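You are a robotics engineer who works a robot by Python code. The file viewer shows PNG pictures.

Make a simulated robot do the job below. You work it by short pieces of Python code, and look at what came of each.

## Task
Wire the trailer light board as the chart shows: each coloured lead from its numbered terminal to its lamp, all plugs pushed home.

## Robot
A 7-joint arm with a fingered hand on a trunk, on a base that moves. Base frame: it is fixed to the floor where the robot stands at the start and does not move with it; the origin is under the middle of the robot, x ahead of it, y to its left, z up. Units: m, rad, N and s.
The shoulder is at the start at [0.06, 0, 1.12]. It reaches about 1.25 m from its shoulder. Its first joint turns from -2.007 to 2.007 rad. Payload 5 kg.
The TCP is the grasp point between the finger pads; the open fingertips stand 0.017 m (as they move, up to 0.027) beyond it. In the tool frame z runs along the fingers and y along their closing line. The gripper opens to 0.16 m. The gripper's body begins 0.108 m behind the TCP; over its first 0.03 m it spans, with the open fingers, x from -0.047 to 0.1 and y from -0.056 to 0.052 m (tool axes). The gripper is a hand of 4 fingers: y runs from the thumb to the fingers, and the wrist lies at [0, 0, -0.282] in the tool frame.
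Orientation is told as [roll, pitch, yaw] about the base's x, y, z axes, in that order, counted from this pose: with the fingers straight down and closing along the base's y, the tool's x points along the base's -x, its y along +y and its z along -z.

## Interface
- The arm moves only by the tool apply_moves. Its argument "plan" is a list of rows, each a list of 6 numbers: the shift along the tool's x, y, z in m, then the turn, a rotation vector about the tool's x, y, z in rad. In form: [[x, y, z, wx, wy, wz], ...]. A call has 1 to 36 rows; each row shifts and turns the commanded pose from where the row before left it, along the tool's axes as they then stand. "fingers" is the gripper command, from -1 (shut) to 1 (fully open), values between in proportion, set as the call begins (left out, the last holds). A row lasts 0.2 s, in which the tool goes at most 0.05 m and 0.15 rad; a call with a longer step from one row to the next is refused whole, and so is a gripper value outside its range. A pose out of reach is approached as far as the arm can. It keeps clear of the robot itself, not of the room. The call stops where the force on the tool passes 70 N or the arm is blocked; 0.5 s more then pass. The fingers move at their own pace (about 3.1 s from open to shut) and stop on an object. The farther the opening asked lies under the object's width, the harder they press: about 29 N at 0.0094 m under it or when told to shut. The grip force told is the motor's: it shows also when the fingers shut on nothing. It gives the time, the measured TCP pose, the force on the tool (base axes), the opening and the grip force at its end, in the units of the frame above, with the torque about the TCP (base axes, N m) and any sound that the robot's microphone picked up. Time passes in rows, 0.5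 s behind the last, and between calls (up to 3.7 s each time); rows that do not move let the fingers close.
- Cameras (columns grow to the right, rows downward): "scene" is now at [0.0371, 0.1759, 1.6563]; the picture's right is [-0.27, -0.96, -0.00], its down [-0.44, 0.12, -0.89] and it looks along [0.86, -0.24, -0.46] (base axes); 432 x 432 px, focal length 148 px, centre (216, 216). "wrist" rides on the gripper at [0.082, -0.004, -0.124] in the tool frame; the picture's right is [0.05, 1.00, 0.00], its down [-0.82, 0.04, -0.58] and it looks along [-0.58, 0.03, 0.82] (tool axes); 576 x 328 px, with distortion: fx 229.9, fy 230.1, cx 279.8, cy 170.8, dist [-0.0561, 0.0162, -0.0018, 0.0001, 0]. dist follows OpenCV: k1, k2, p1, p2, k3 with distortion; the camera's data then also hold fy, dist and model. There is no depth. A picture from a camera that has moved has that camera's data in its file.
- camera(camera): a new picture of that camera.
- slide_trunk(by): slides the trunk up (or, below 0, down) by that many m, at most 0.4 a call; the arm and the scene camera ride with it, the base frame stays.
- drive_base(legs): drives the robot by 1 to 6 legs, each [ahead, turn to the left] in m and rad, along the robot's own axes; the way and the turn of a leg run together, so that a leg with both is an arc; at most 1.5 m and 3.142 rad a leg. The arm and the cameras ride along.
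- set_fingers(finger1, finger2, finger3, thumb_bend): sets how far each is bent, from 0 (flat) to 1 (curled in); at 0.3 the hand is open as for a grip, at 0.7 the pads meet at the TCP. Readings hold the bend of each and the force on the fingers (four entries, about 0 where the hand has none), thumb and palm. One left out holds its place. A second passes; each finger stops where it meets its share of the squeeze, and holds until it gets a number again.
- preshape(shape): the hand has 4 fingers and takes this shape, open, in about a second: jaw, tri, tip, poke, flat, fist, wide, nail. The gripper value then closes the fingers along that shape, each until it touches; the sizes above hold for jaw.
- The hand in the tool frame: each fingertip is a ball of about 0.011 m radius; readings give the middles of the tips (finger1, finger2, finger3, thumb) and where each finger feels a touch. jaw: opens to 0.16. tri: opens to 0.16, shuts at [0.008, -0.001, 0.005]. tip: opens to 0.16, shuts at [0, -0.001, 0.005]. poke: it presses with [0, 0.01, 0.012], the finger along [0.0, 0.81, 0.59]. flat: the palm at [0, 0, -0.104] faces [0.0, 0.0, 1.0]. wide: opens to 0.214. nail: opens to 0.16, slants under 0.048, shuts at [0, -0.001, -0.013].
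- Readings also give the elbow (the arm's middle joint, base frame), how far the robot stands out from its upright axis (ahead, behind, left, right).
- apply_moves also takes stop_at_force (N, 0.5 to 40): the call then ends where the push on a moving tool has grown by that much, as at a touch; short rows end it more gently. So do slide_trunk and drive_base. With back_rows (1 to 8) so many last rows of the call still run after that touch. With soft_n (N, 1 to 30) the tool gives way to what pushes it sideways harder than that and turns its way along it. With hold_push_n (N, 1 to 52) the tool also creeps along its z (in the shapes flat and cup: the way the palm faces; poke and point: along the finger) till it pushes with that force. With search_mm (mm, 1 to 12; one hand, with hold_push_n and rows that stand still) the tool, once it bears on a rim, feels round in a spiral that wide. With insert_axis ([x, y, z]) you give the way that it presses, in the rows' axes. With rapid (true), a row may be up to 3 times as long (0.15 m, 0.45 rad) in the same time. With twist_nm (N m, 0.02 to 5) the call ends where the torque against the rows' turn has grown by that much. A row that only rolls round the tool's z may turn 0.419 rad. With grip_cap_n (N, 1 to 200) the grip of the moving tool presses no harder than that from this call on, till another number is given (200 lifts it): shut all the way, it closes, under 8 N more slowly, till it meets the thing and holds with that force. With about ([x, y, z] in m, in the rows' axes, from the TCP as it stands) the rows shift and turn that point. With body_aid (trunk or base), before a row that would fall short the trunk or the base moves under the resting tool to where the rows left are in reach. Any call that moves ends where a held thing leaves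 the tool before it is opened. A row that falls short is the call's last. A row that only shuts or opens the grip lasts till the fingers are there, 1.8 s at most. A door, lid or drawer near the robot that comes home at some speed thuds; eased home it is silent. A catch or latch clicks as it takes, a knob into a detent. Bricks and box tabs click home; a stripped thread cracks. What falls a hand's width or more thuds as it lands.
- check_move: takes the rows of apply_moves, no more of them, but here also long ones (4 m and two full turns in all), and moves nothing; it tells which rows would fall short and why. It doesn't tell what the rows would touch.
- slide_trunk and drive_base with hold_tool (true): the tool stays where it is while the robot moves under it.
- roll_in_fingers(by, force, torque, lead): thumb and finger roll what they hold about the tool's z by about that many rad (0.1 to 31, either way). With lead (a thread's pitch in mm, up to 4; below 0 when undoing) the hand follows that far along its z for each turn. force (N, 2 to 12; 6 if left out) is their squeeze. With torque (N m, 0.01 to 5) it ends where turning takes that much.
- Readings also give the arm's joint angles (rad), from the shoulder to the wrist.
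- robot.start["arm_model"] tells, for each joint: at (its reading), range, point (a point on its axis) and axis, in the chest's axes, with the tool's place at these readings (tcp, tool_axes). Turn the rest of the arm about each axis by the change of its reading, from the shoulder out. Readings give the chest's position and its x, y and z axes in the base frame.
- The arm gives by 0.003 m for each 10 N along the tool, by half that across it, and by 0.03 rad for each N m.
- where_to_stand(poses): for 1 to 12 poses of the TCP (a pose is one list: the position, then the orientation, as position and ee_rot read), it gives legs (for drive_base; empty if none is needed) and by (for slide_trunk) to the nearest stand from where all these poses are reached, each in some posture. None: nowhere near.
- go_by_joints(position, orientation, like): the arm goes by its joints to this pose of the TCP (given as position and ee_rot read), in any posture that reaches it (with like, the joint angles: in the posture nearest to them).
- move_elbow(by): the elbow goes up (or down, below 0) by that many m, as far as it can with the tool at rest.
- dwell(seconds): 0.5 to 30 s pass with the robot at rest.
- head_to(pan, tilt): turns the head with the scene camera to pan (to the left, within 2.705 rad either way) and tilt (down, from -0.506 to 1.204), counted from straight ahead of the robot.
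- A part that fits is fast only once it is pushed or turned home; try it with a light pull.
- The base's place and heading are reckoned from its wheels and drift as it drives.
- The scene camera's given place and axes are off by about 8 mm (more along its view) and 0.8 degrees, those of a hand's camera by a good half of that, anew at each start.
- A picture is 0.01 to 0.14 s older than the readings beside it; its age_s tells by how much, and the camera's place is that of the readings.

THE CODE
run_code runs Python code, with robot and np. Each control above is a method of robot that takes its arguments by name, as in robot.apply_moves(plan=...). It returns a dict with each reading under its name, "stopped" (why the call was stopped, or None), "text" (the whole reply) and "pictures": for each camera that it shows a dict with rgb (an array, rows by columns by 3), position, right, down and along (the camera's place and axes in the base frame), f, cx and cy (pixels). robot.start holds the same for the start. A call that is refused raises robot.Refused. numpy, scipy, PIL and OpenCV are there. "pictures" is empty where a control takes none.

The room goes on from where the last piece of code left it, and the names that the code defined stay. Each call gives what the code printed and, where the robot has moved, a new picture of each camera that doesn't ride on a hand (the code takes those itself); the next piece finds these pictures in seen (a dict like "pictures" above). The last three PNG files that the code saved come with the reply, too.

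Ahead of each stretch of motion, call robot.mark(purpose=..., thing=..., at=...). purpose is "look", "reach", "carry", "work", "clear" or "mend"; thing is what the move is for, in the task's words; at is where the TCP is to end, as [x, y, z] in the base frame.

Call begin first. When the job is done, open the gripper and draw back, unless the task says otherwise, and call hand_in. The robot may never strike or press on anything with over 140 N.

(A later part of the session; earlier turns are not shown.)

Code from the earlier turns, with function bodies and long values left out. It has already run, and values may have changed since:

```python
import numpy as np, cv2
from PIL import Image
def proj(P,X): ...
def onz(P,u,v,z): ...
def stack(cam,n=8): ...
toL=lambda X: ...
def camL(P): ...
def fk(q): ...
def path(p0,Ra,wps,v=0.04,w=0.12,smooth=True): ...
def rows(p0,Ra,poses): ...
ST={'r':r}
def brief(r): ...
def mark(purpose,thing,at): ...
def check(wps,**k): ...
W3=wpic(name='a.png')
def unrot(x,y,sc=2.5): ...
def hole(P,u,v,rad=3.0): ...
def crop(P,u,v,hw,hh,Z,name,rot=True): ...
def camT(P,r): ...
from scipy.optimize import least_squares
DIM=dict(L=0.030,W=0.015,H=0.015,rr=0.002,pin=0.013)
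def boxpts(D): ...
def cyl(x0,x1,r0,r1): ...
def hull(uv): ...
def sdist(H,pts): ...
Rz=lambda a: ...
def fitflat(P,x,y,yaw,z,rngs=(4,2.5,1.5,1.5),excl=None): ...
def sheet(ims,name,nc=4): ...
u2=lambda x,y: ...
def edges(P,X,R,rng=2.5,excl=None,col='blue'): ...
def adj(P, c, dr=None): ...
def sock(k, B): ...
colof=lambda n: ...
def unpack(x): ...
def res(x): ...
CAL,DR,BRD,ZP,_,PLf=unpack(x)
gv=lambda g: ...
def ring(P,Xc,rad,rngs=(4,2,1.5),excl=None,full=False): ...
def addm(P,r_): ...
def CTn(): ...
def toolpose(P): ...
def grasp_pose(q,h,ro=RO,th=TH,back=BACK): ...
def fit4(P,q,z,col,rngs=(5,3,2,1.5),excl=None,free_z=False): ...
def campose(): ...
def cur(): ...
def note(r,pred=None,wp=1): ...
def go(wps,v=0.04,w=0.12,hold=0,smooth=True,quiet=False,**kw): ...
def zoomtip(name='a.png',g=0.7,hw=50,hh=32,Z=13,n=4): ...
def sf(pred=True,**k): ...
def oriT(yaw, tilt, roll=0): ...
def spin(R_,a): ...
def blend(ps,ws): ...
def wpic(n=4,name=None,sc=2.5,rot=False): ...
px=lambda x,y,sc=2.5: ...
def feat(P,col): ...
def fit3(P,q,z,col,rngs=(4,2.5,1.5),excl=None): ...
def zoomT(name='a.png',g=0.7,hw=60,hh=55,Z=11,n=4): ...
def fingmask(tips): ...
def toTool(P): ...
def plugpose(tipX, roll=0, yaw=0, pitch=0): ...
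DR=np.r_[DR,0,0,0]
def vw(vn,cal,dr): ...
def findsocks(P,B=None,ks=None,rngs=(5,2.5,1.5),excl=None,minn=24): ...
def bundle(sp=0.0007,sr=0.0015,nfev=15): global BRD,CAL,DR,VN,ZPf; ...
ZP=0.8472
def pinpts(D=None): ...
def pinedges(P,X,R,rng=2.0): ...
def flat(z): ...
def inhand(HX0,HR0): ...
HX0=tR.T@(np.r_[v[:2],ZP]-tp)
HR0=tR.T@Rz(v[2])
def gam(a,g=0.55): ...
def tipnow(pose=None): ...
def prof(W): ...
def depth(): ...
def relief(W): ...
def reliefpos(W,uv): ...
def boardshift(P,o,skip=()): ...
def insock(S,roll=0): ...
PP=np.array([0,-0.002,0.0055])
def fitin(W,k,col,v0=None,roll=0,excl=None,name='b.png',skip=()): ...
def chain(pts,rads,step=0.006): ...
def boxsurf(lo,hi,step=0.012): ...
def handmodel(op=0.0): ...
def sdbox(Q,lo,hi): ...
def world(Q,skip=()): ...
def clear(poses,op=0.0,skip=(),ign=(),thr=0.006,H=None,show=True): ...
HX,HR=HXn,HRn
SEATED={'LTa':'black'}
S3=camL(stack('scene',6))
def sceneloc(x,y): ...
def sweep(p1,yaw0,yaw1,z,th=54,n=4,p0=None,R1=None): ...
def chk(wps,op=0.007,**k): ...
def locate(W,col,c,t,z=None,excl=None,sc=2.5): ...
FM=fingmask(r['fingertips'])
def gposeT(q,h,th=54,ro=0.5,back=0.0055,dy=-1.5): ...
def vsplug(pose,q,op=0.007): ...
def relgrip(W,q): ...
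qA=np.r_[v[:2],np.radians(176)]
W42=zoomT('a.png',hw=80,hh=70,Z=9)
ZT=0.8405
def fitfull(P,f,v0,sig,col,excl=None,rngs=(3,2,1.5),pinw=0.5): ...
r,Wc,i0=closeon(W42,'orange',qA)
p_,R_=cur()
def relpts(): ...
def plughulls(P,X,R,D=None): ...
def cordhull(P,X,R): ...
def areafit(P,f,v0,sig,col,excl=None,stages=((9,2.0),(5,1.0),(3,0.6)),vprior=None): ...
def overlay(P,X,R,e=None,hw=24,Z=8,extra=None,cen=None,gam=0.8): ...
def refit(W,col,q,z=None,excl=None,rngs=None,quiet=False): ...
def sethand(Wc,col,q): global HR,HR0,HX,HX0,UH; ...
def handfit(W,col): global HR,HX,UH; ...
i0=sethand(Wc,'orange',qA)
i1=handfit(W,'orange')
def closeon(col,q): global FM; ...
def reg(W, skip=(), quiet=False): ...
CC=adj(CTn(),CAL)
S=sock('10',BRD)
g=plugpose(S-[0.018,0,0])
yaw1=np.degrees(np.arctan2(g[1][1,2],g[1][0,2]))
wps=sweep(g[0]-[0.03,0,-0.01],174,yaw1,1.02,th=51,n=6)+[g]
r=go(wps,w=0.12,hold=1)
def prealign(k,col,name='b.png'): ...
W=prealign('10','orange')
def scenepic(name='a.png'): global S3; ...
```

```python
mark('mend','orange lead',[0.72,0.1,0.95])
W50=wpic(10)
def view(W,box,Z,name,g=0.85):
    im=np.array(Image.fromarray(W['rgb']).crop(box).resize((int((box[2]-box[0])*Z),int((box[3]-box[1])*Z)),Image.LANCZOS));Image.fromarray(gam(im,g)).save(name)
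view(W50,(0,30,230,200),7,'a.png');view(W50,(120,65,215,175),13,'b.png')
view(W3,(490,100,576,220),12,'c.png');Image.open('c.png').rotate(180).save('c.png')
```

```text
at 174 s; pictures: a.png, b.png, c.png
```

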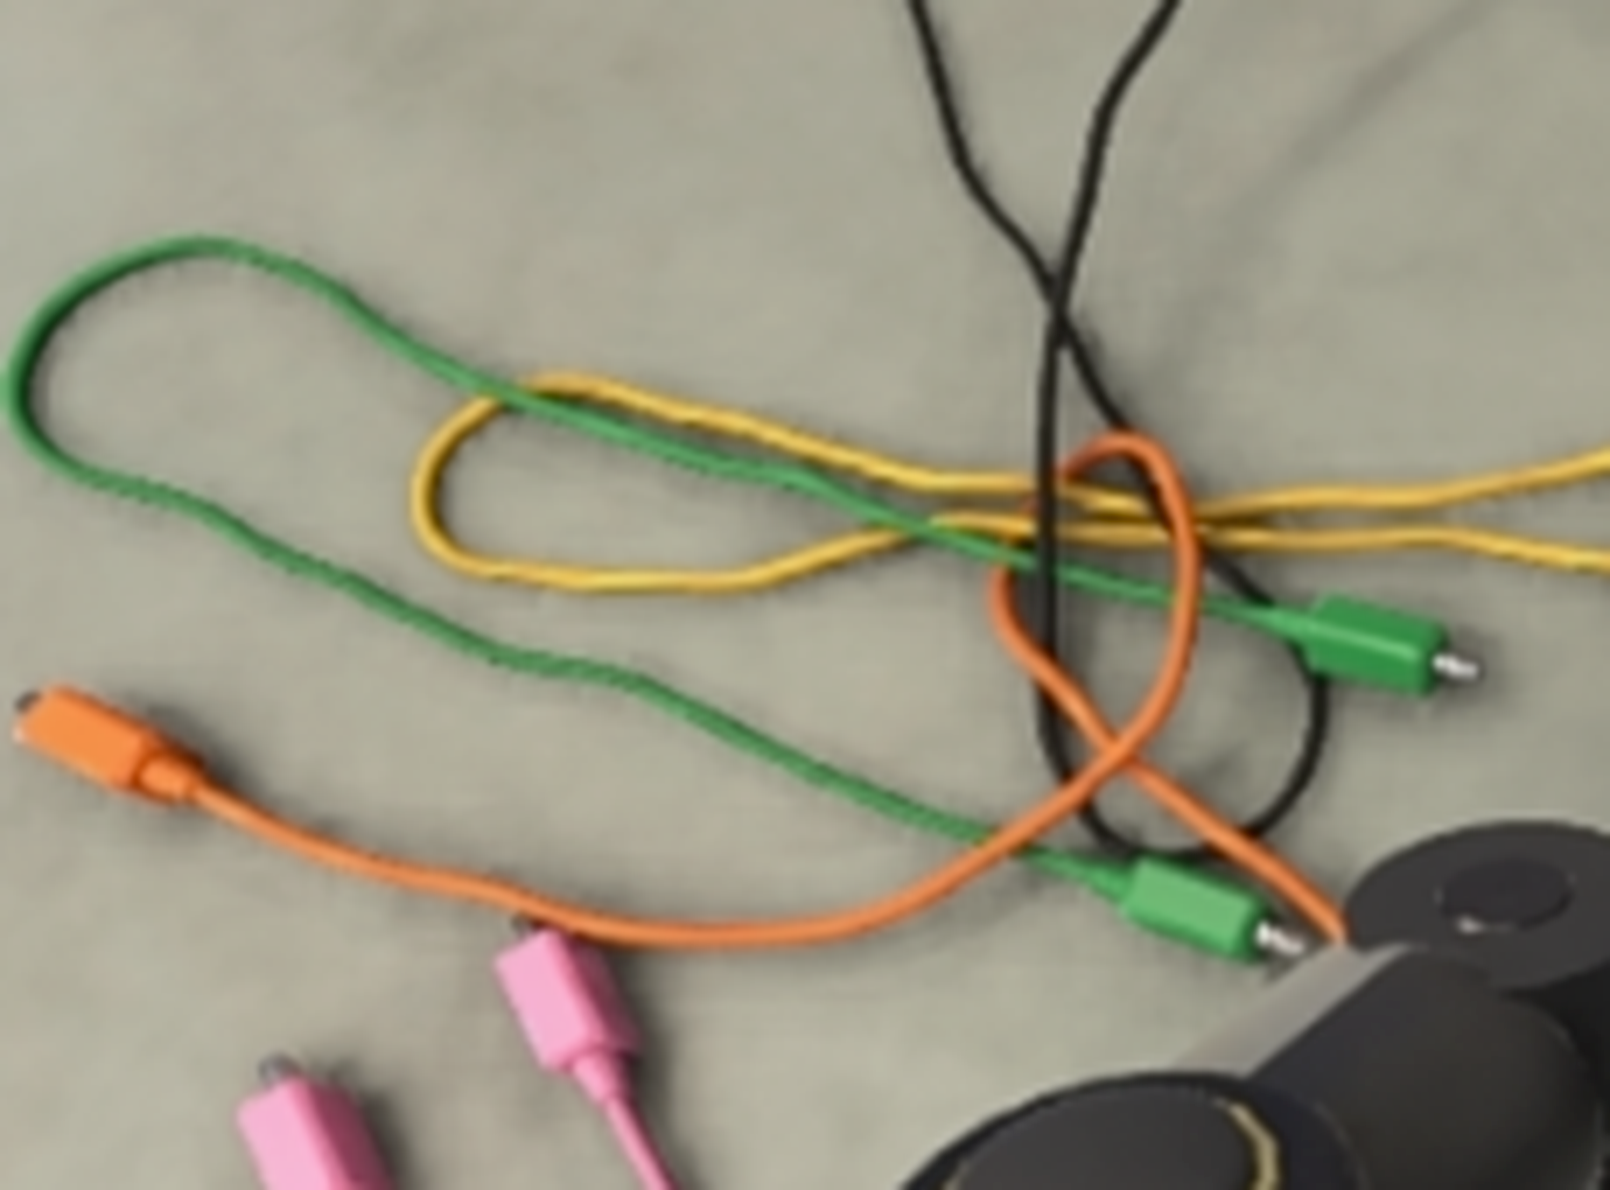

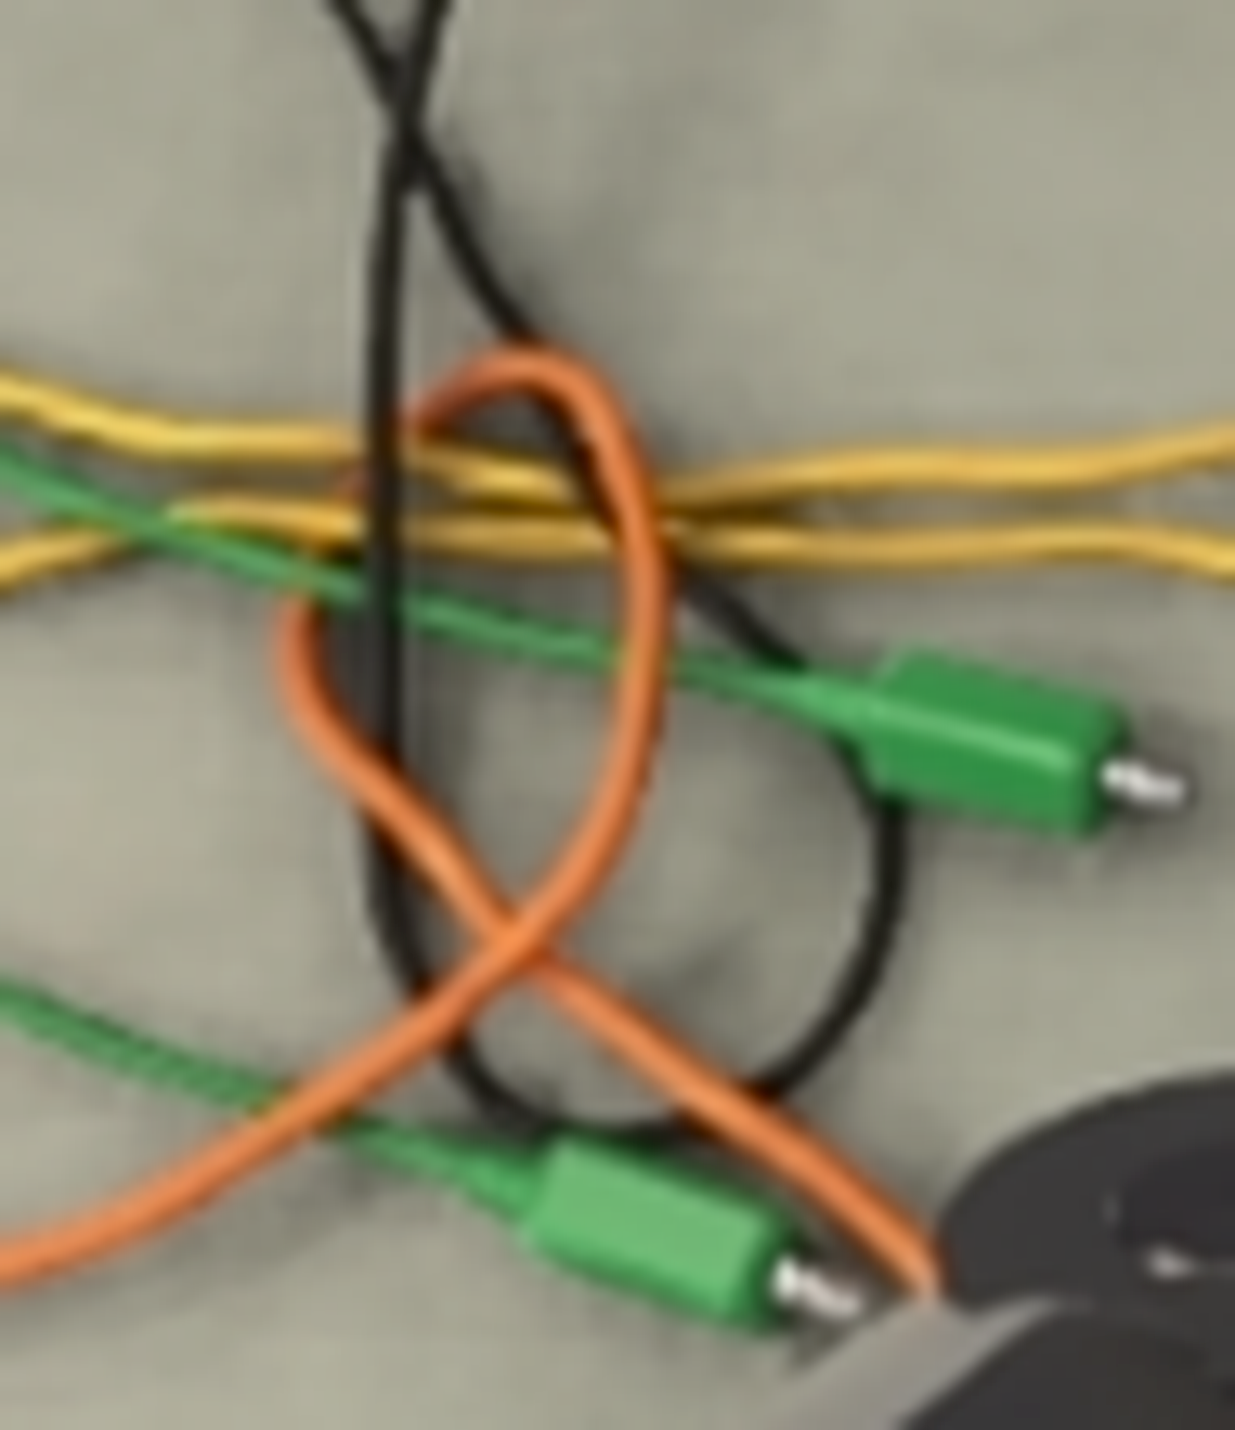

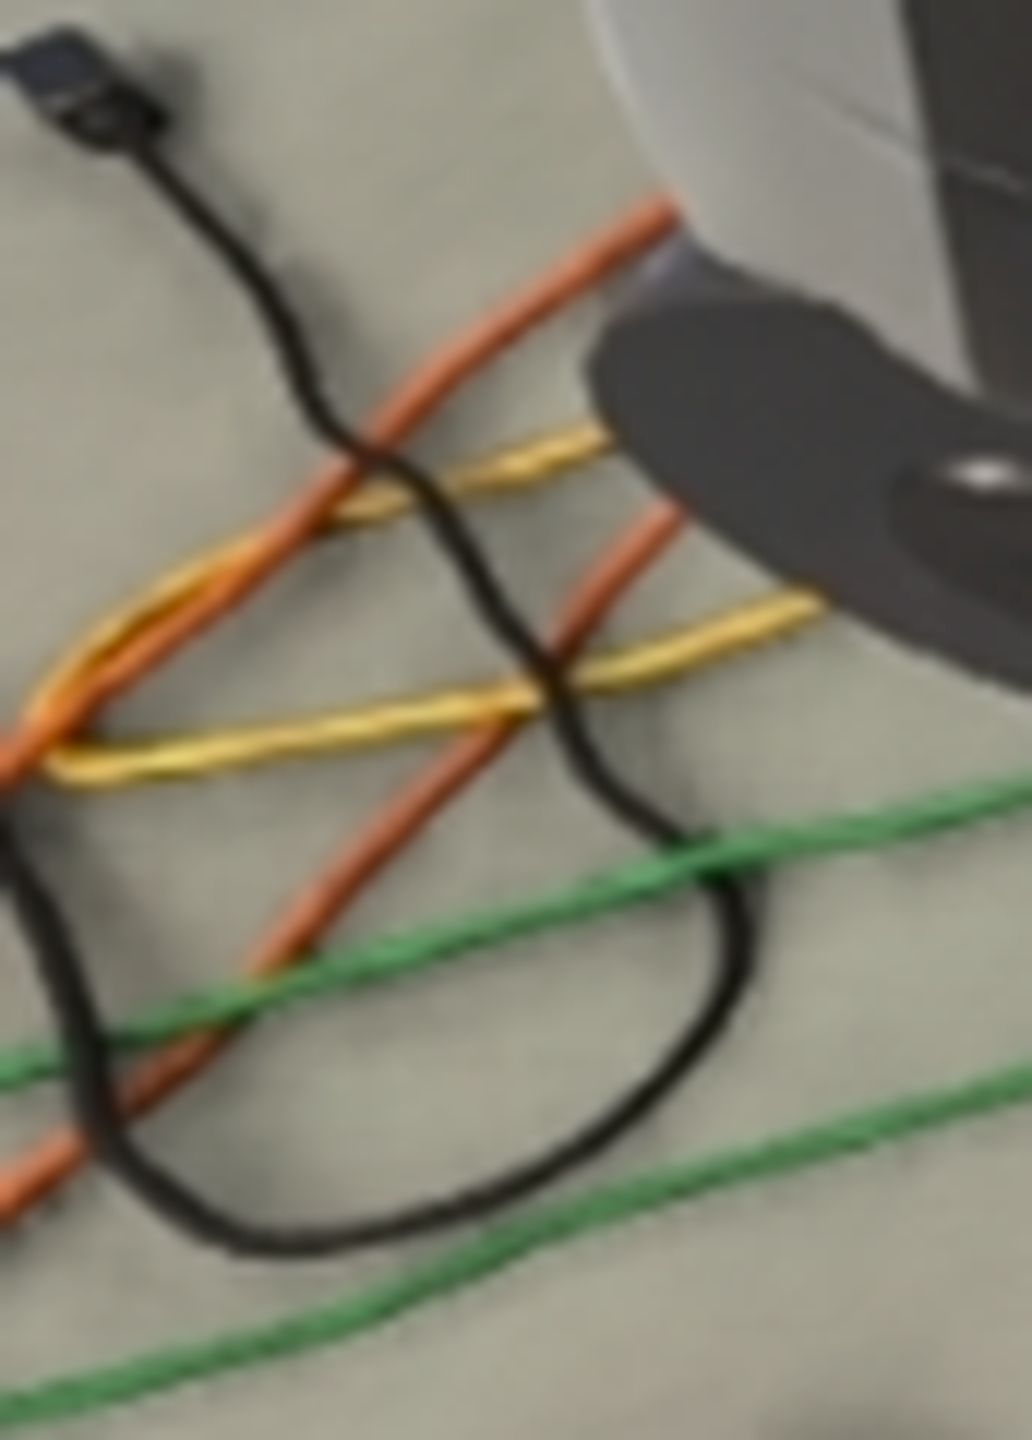

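```python
def ortho(P,x0=0.44,x1=0.93,y0=-0.45,y1=0.62,res=0.0007,z=None):
    z=ZT+0.004 if z is None else z
    xs=np.arange(x1,x0,-res);ys=np.arange(y1,y0,-res);Y,X=np.meshgrid(ys,xs);Q=np.c_[X.ravel(),Y.ravel(),np.full(X.size,z)]
    c=Q-P['position'];dep=c@P['along'];bad=(dep<0.03)|(np.hypot(c@P['right'],c@P['down'])>1.7*dep)
    uv=proj(P,Q);uv[bad]=-10
    im=cv2.remap(P['rgb'],uv[:,0].reshape(X.shape).astype(np.float32),uv[:,1].reshape(X.shape).astype(np.float32),cv2.INTER_CUBIC)
    im=np.ascontiguousarray(im)
    for x_ in np.arange(np.ceil(x0*10)/10,x1,0.1):
        i=int((x1-x_)/res);cv2.putText(im,'%.1f'%x_,(2,i-2),0,0.5,(255,255,255),1)
        for y_ in np.arange(np.ceil(y0*10)/10,y1,0.1):cv2.drawMarker(im,(int((y1-y_)/res),i),(255,255,255),cv2.MARKER_CROSS,9,1)
    for y_ in np.arange(np.ceil(y0*10)/10,y1,0.1):cv2.putText(im,'%.1f'%y_,(int((y1-y_)/res)-12,14),0,0.5,(255,255,255),1)
    return im
Image.fromarray(ortho(adj(W50,CAL),y0=-0.2,y1=0.6,res=0.0005)).save('a.png')
Image.fromarray(ortho(vw('3',CAL,DR),y0=-0.4,y1=0.3,res=0.0005)).save('b.png')
```

```text
at 174 s; pictures: a.png, b.png
```

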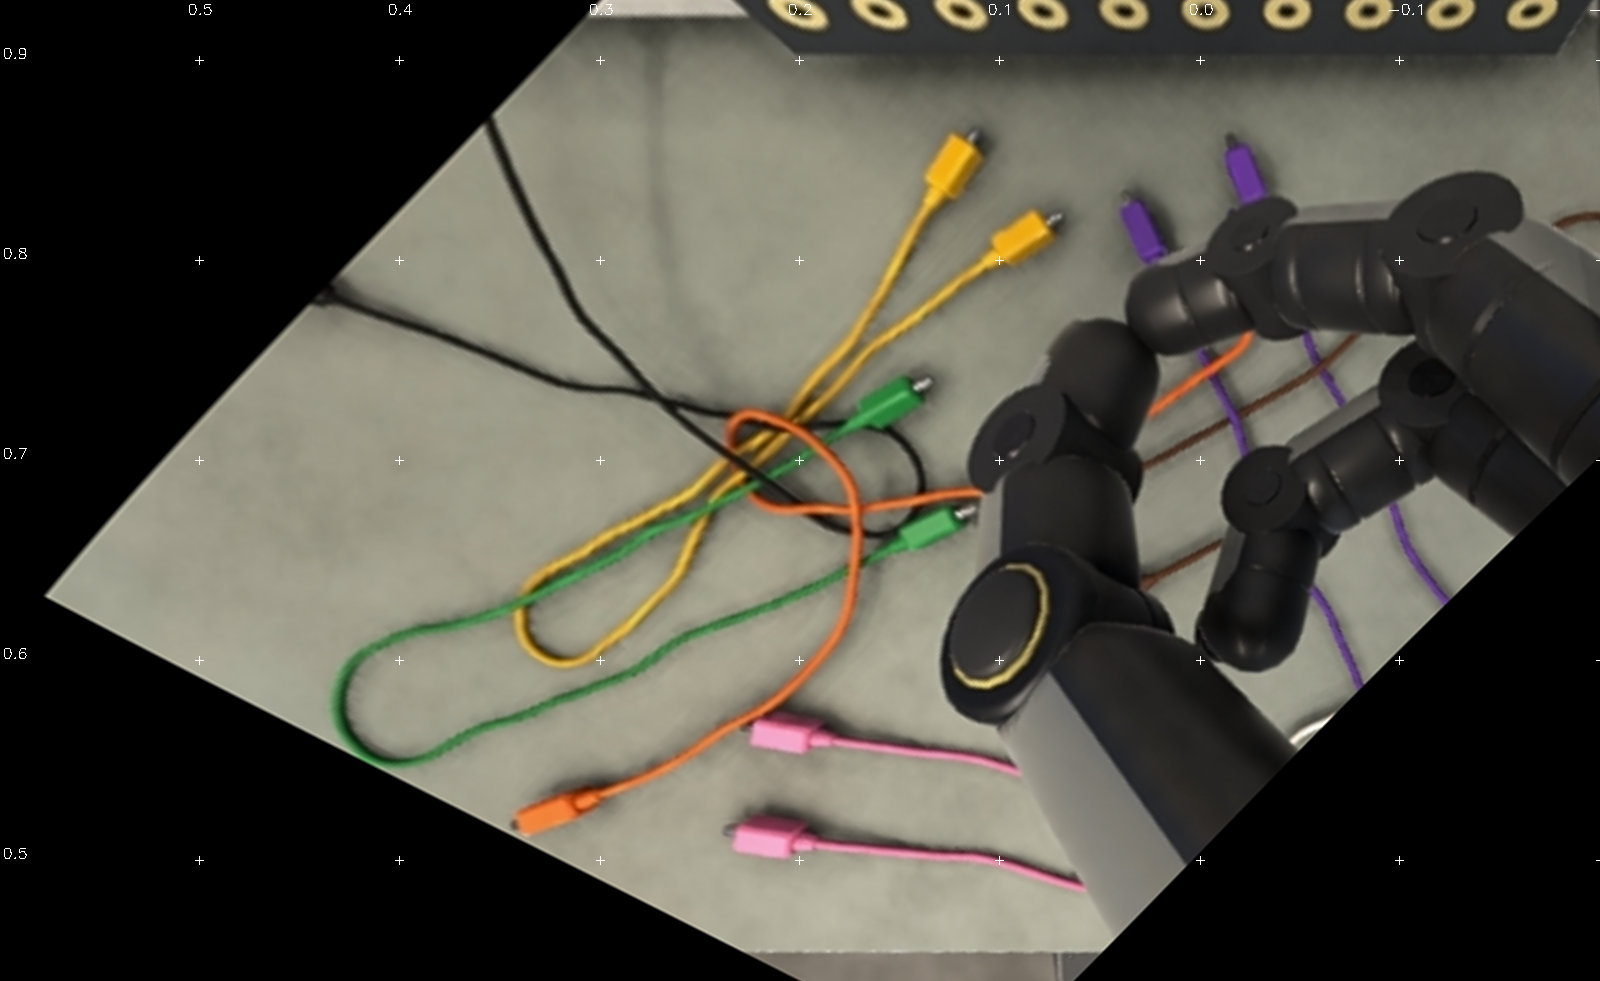

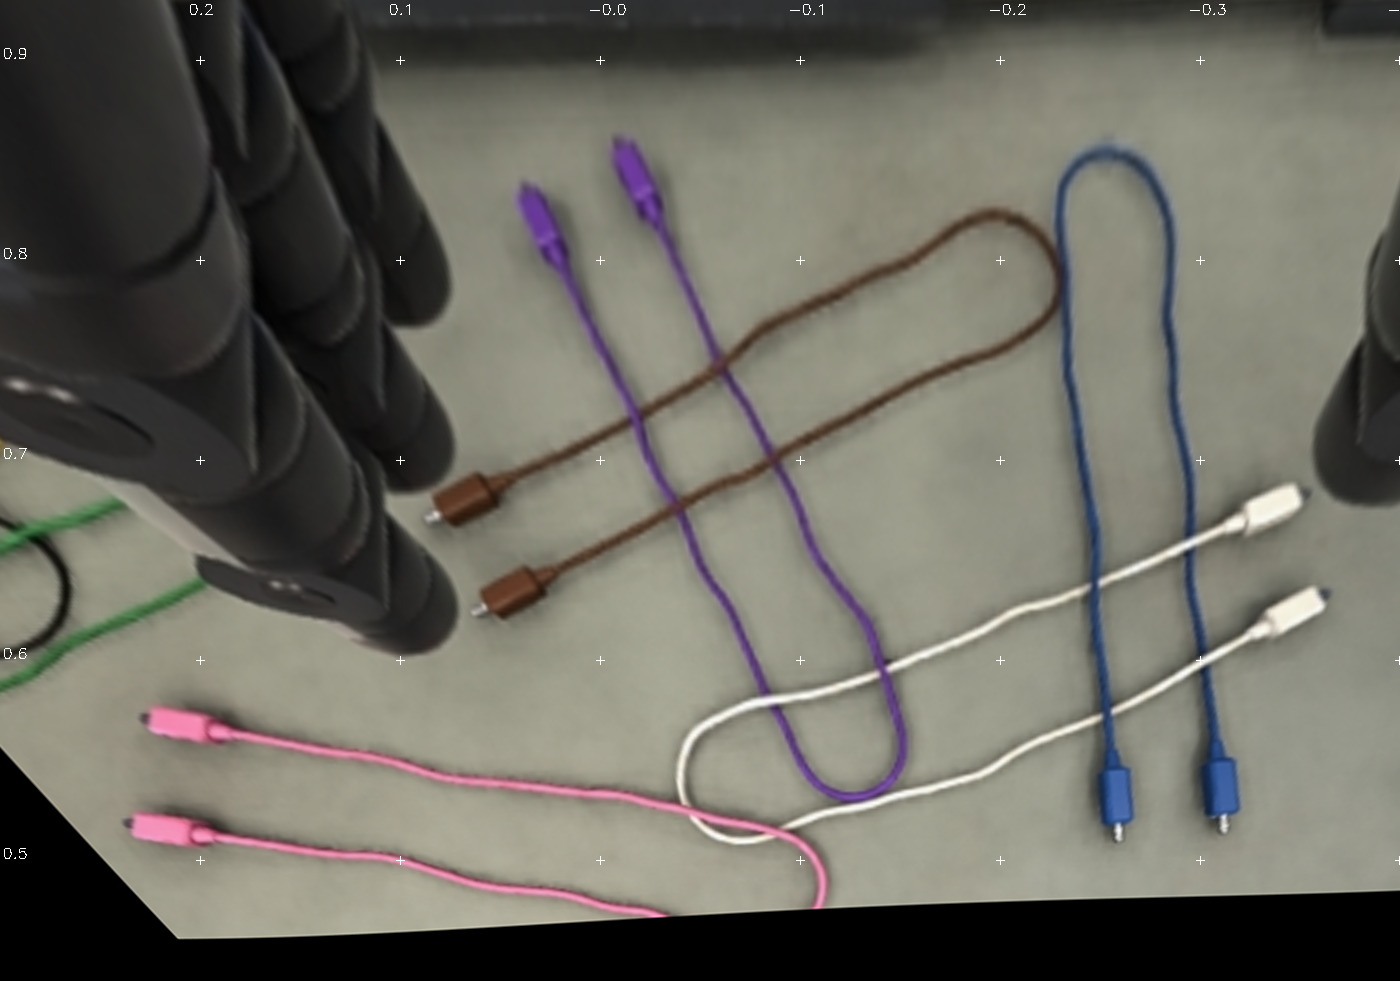

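```python
P=adj(W50,CAL)
A_=onz(P,80/7-.5,30+735/7-.5,ZP);B_=onz(P,170/7-.5,30+775/7-.5,ZP);q=np.r_[A_[:2],np.arctan2(*(A_-B_)[1::-1])];print(q,np.degrees(q[2]))
qB,i0=refit(W50,'orange',q);sheet([i0],'b.png')
def opn():
    r=robot.set_fingers(finger2=0.645,thumb_bend=0.635);note(r,cur(),3);return r
def heading(R_=None):
    R_=cur()[1] if R_ is None else R_;return np.degrees(np.arctan2(R_[1,2],R_[0,2]))
mark('reach','orange lead',gposeT(qB,0)[0])
ST['est']=toolpose(W50);opn()
g=gposeT(qB,0.045);wps=[(np.array([0.60,0.2,0.99]),oriT(90,54)),g];chk(wps)
r=go(wps);print(toL(r['elbow']),r['fingertips'])
def look(col,q,name='a.png'):
    global FM
    FM=fingmask(ST['r']['fingertips']);W=wpic();v,im=refit(W,col,q,excl=FM);ST['est']=blend([cur(),toolpose(W)],[1,1]);relgrip(W,v)
    big=np.array(Image.fromarray(W['rgb']).resize((1062,605),Image.BICUBIC));im=np.pad(im,((0,605-im.shape[0]),(0,0),(0,0)));sheet([np.hstack([im,big])],name);return W,v
W,qB=look('orange',qB)
```

```text
[0.5232 0.3253 1.9698] 112.8615698485914
orange [0.5265 0.3188] 109.3 rms 0.09 dil 0.24
13 rows every row is in reach
clearance mm {}
t 178.7 p [0.5293 0.3089 0.9014] F [-0.3 -0.3 -0.3] gap 0.1443 grip 0.0 ff [0.1, 0.0, 0.1, 0.1, 0.1, 0.0] q [0.84, 1.618, 1.48, 2.154, -0.983, 0.784, 0.703] stop None ["joints allow a turn about the tool's z of: [4.014, -1.222]"]
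  est [0.5301 0.3087 0.9019] err [-0.0023 -0.001  -0.0008] 0.0066
[ 0.4432 -0.3413  1.0943] [[0.03, 0.1279, -0.0176], [0.0005, 0.0224, 0.0069], [-0.0307, -0.0257, -0.0525], [0.0001, -0.0274, 0.0047]]
orange [0.5255 0.3159] 109.8 rms 0.08 dil 0.68
pinch: ahead, left, above table mm [-4.9  1.3 58.4] hand yaw -1.8
at 179 s; pictures: scene, b.png, a.png
```

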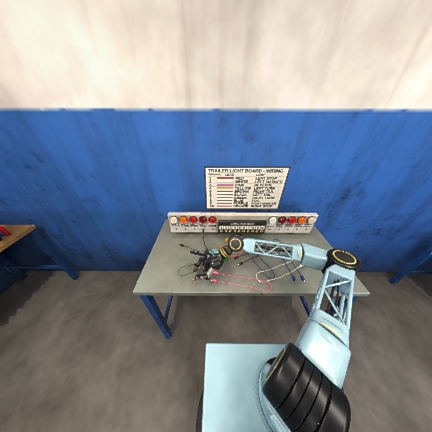

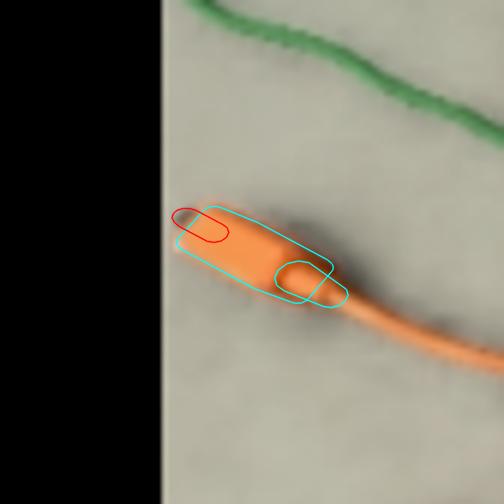

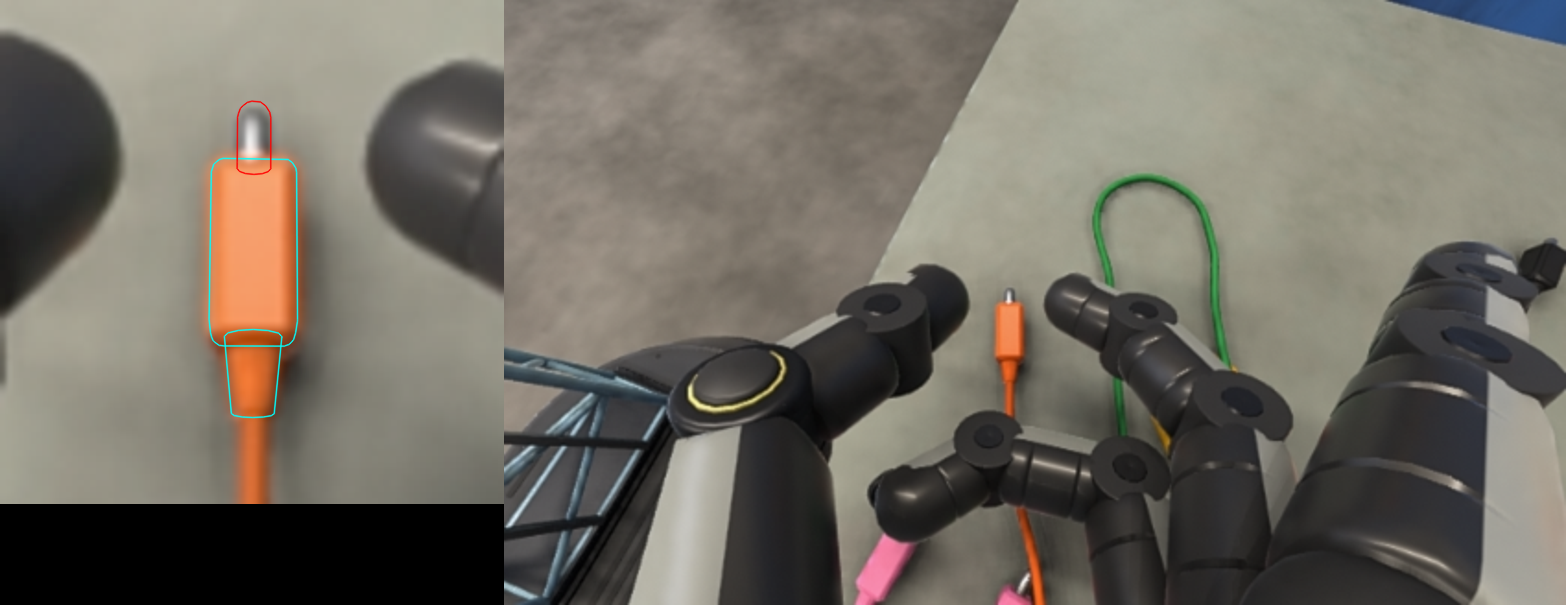

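```python
import inspect
names=[k for k,v_ in globals().items() if callable(v_) and getattr(v_,'__module__',None) in (None,'__main__',globals().get('__name__')) and hasattr(v_,'__code__')]
W=wpic(4,'a.png');scenepic('b.png')
print(ST['r']['text'])
```

```text
t: 178.7
position: [0.7913, -0.3697, 0.9014]
ee_rot: [-0.017, 0.948, -0.199]
force: [0.1, -0.4, -0.3]
moment: [0.01, 0.0, -0.03]
finger_gap: 0.1443
grasp_force: 0.0
shape: fingers
bend: [0.0, 0.64, 1.0, 0.63]
finger forces: [0.1, 0.0, 0.1, 0.1, 0.1, 0.0]
fingertips: [[0.03, 0.1279, -0.0176], [0.0005, 0.0224, 0.0069], [-0.0307, -0.0257, -0.0525], [0.0001, -0.0274, 0.0047]]
joint angles: [0.84, 1.618, 1.48, 2.154, -0.983, 0.784, 0.703]
elbow: [1.3211, -0.7564, 1.0943]
joints allow a turn about the tool's z of: [4.014, -1.222]
trunk travel left (down, up): [-0.472, 0.518]
robot x, y, heading: [0.8209, -0.9641, 1.068]
stands out: [0.649, 0.31, 0.369, 0.42]
chest position: [0.82, -0.9647, 1.121]
chest axes: [[0.48, 0.8772, -0.0002], [-0.8772, 0.48, 0.0002], [0.0002, 0.0001, 1.0]]
head pan, tilt: [0.0, 0.621]
at 179 s; pictures: a.png, b.png
```

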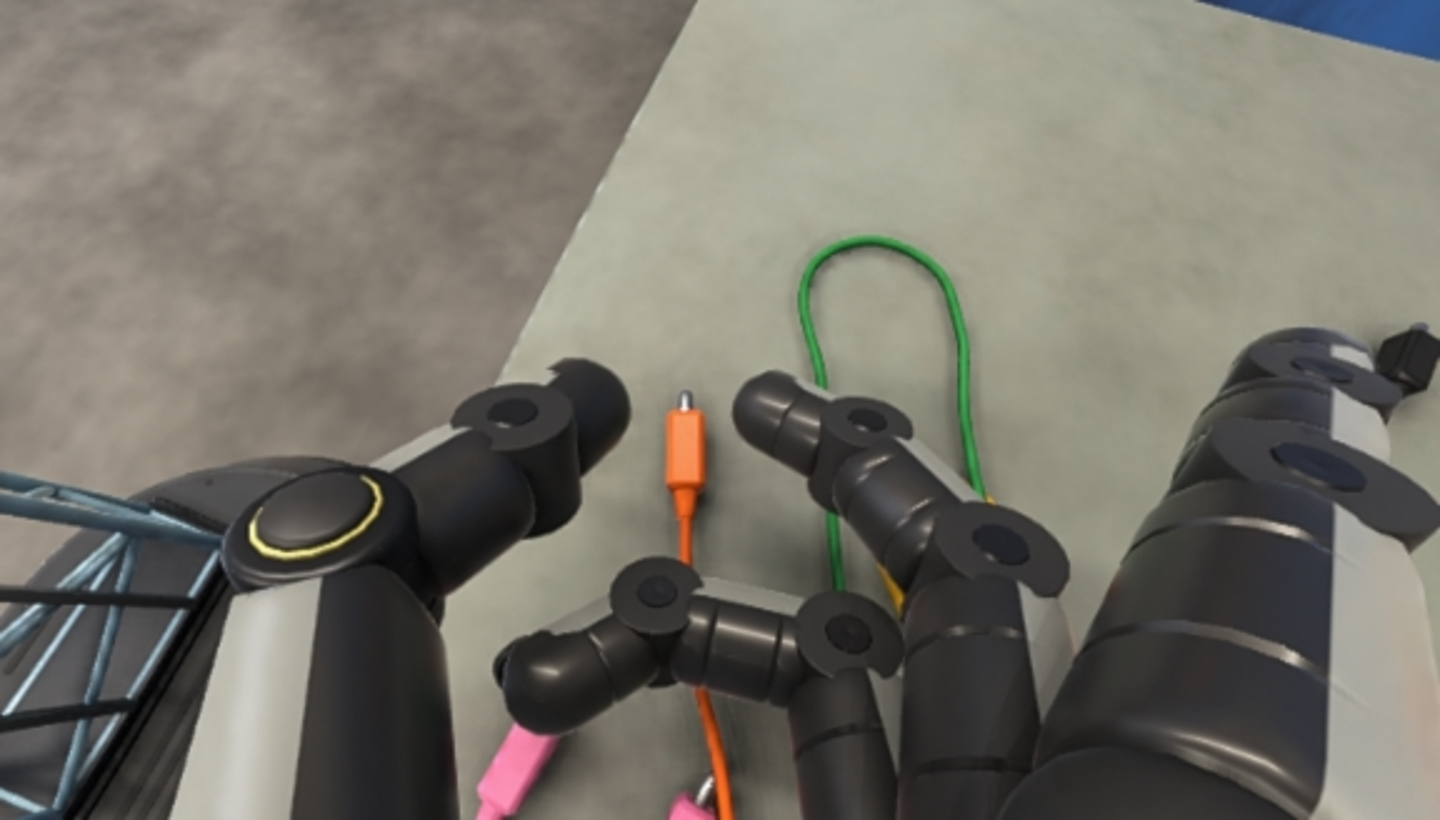

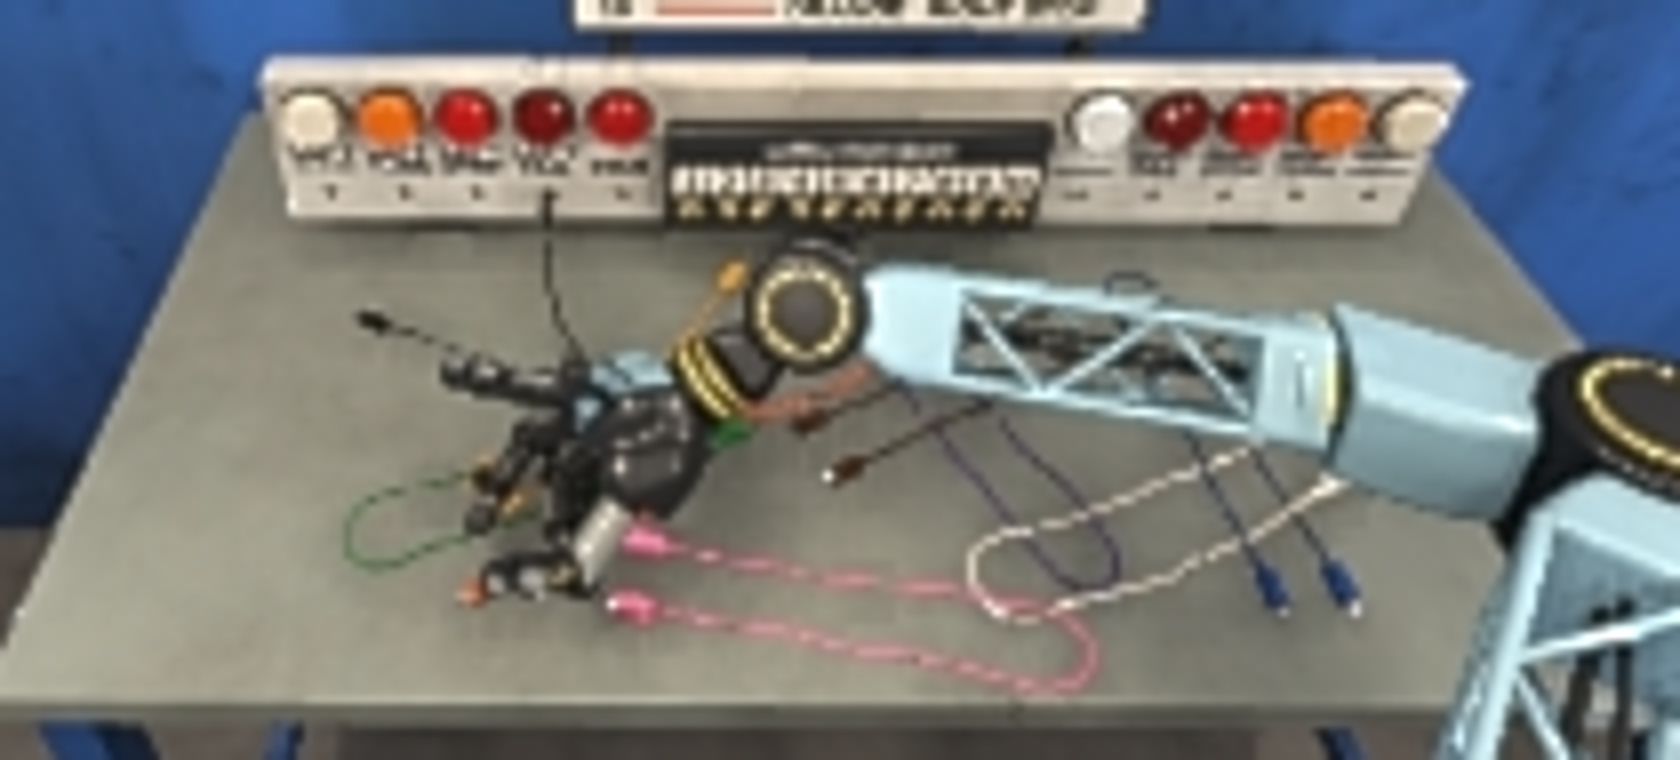

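```python
go([gposeT(qB,0.008)],v=0.012,quiet=True)
r=go([gposeT(qB,-0.005)],v=0.002,smooth=False,stop_at_force=4)
W,qq=look('orange',qB)
```

```text
t 182.2 p [0.5303 0.3072 0.8569] F [-0.1 -0.3  1.6] gap 0.1435 grip 0.1 ff [0.0, 0.1, 0.0, 0.0, 1.0, 0.1] q [0.833, 1.653, 1.412, 2.129, -1.016, 0.766, 0.654] stop stopped in row 7: the force on the tool changed by as much as was asked; the commanded pose now lies on the row's line, as far along as the tool got ['touch: [-, -, -, [-0.0085, -0.0291, 0.0189]]', "joints allow a turn about the tool's z of: [4.189, -0.873]", "stopped in row 7: the force on the tool changed by as much as was asked; the commanded pose now lies on the row's line, as far along as the tool got"]
  est [0.5306 0.3071 0.8565] err [-0.0004  0.0001  0.0047] 0.0063
orange [0.5243 0.3165] 112.7 rms 0.08 dil 0.89
pinch: ahead, left, above table mm [-6.9 -0.7 12.4] hand yaw -4.2
at 182 s; pictures: scene, a.png
```

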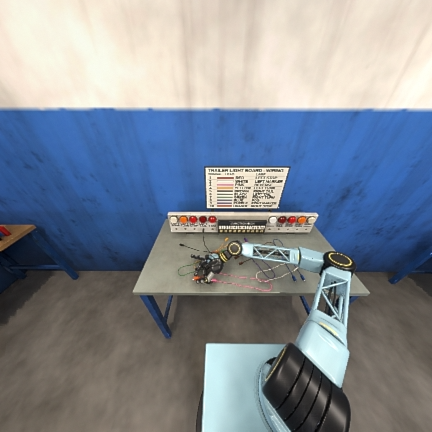

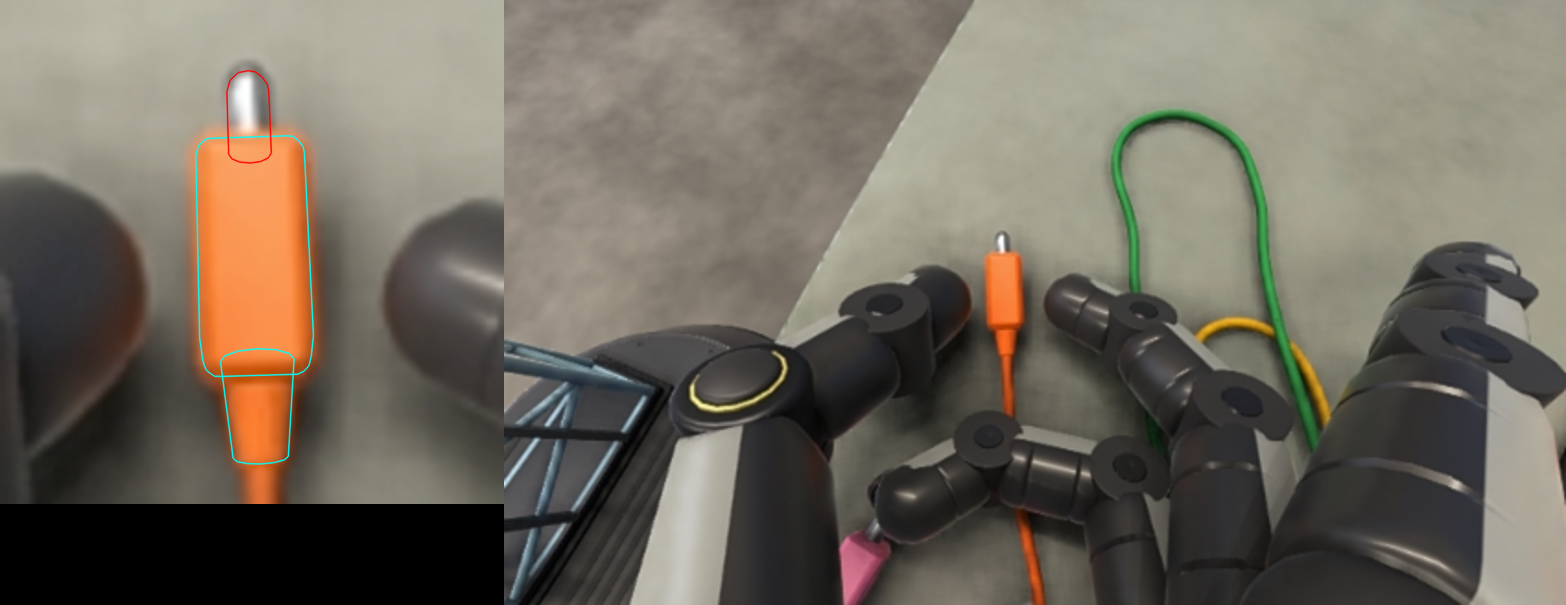

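```python
r,Wc,im=closeon('orange',qq)
big=np.array(Image.fromarray(Wc['rgb']).resize((885,504),Image.BICUBIC));sheet([np.hstack([im,big])],'a.png')
print(HX*1000)
```

```text
t 183.6 p [0.5313 0.3076 0.8576] F [ 1.8 -0.   2.8] gap 0.1387 grip 5.6 ff [0.1, 3.8, 0.0, 0.1, 6.7, 0.0] q [0.833, 1.653, 1.414, 2.129, -1.014, 0.768, 0.654] stop None ['mean force: [0.12, -0.18, 2.45]', 'touch: [-, [-0.0006, 0.0033, 0.0049], -, [-0.0029, -0.0167, 0.0125]]']
   [[0.03, 0.1279, -0.0176], [-0.0001, 0.0109, 0.0058], [-0.0307, -0.0257, -0.0525], [0.0004, -0.0206, 0.005]] [0.0, 0.7, 1.0, 0.67]
pinch: ahead, left, above table mm [-7.  -2.6 12.9] hand yaw -2.7
orange [0.5229 0.316 ] 111.1 rms 0.09 dil 0.75
[-1.1458 -4.8668 15.0349]
at 184 s; pictures: scene, a.png
```

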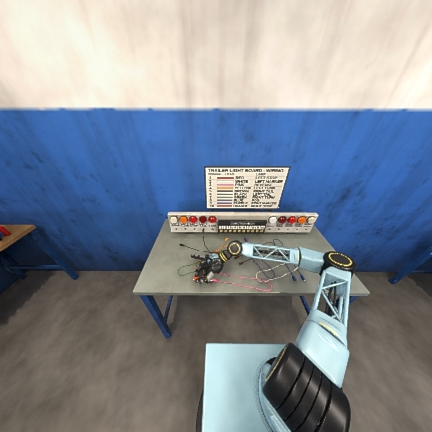

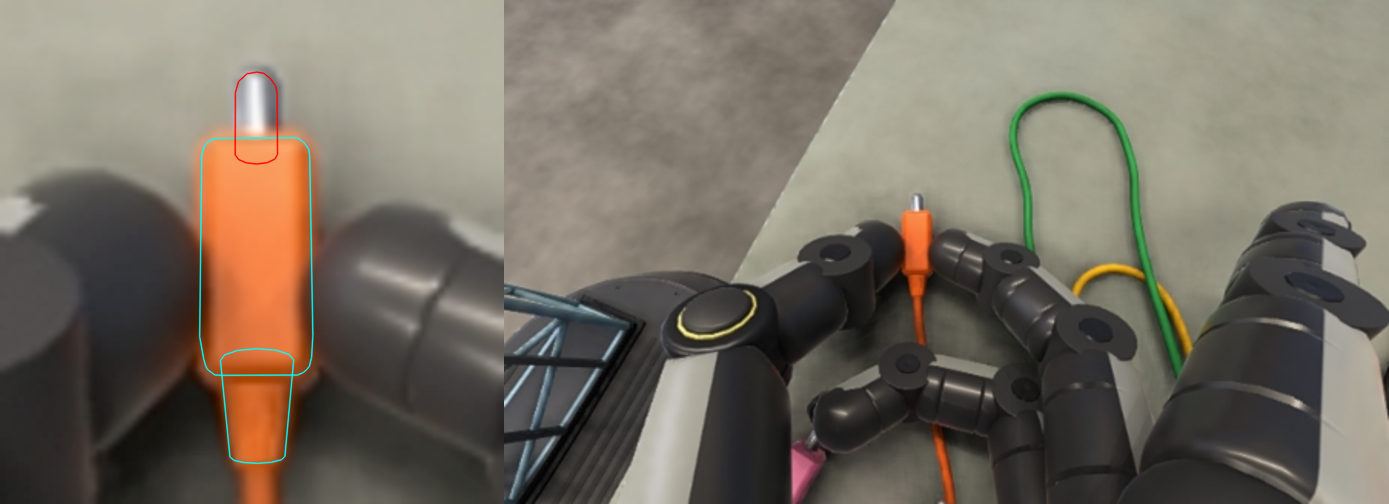

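```python
mark('carry','orange lead',(0.74,0.26,1.15))
p0,R_=cur()
wps=[(p0+[0.002,0,0.02],R_),(np.array([0.60,0.30,0.99]),oriT(80,60)),(np.array([0.74,0.26,1.15]),oriT(35,75))]
chk(wps,0.0,v=0.03,w=0.1)
r=go(wps,v=0.03,w=0.1,hold=2)
W=wpic(4,'a.png');im=handfit(W,'orange');scenepic('b.png')
```

```text
17 rows every row is in reach
Traceback (most recent call last):
  File "code68", line 13, in chk
    p0,Ra=cur();ps=path(p0,Ra,wps,**k);pl=rows(p0,Ra,ps);print(len(pl),'rows',robot.check_move(plan=pl[:36])['text'].split('\nfingertips')[0]);clear(ps,op,thr=0.02)
                                                                                                                                               ~~~~~^^^^^^^^^^^^^^^^
  File "code67", line 49, in clear
    for k,d_ in world(A[:,:3]@R_.T+p_,skip).items():
                ~~~~~^^^^^^^^^^^^^^^^^^^^^^
  File "code67", line 41, in world
    dp=[sdbox(Q,sock(k,BRD)-[0.036,0.007,0.007],sock(k,BRD)+[0,0.007,0.007]) for k in SEATED if k not in skip]
                ~~~~^^^^^^^
  File "code19", line 43, in sock
    i=names.index(k);q=np.array([0,(B[5]+(4-i)*0.07) if i<5 else -(B[5]+(i-15)*0.07),0])
ValueError: 'LTa' is not in list
at 184 s; pictures: scene
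```

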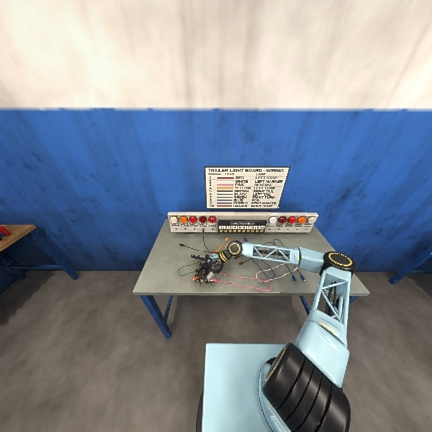

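```python
names=['LM','LTu','LS','LTa','FOG']+[str(i) for i in range(1,11)]+['REV','RTa','RS','RTu','RM']
print(sock('LTa',BRD),sock('REV',BRD),sock('RM',BRD))
chk(wps,0.0,v=0.03,w=0.1)
r=go(wps,v=0.03,w=0.1,hold=2)
W=wpic(4,'a.png');im=handfit(W,'orange');scenepic('b.png')
```

```text
[0.9089 0.2979 0.8952] [ 0.9096 -0.2124  0.8952] [ 0.9099 -0.4924  0.8952]
17 rows every row is in reach
clearance mm {'f2/table': (10.1, 0), 'f3/table': (12.9, 0), 'th/table': (8.6, 0)}
t 188.1 p [0.74   0.2589 1.1501] F [-0.7 -0.7 -0.7] gap 0.1409 grip 3.6 ff [0.0, 3.9, 0.1, 0.1, 3.8, 0.1] q [0.665, 0.447, 1.042, 2.33, -0.244, -0.665, 1.318] stop None ['mean force: [0.38, 0.08, -0.22]', 'touch: [-, [-0.0003, 0.0007, 0.0051], -, [-0.0012, -0.0121, 0.0063]]', "joints allow a turn about the tool's z of: [3.665, -4.887]"]
  est [0.7398 0.2591 1.15  ] err [-0.     -0.0011  0.0001] 0.0066
in hand: slide,side mm [1.9 1. ] yaw,pitch,roll [-11.    5.4  -8.9] rms 0.4 dil 1.62
at 188 s; pictures: scene, a.png, b.png
```

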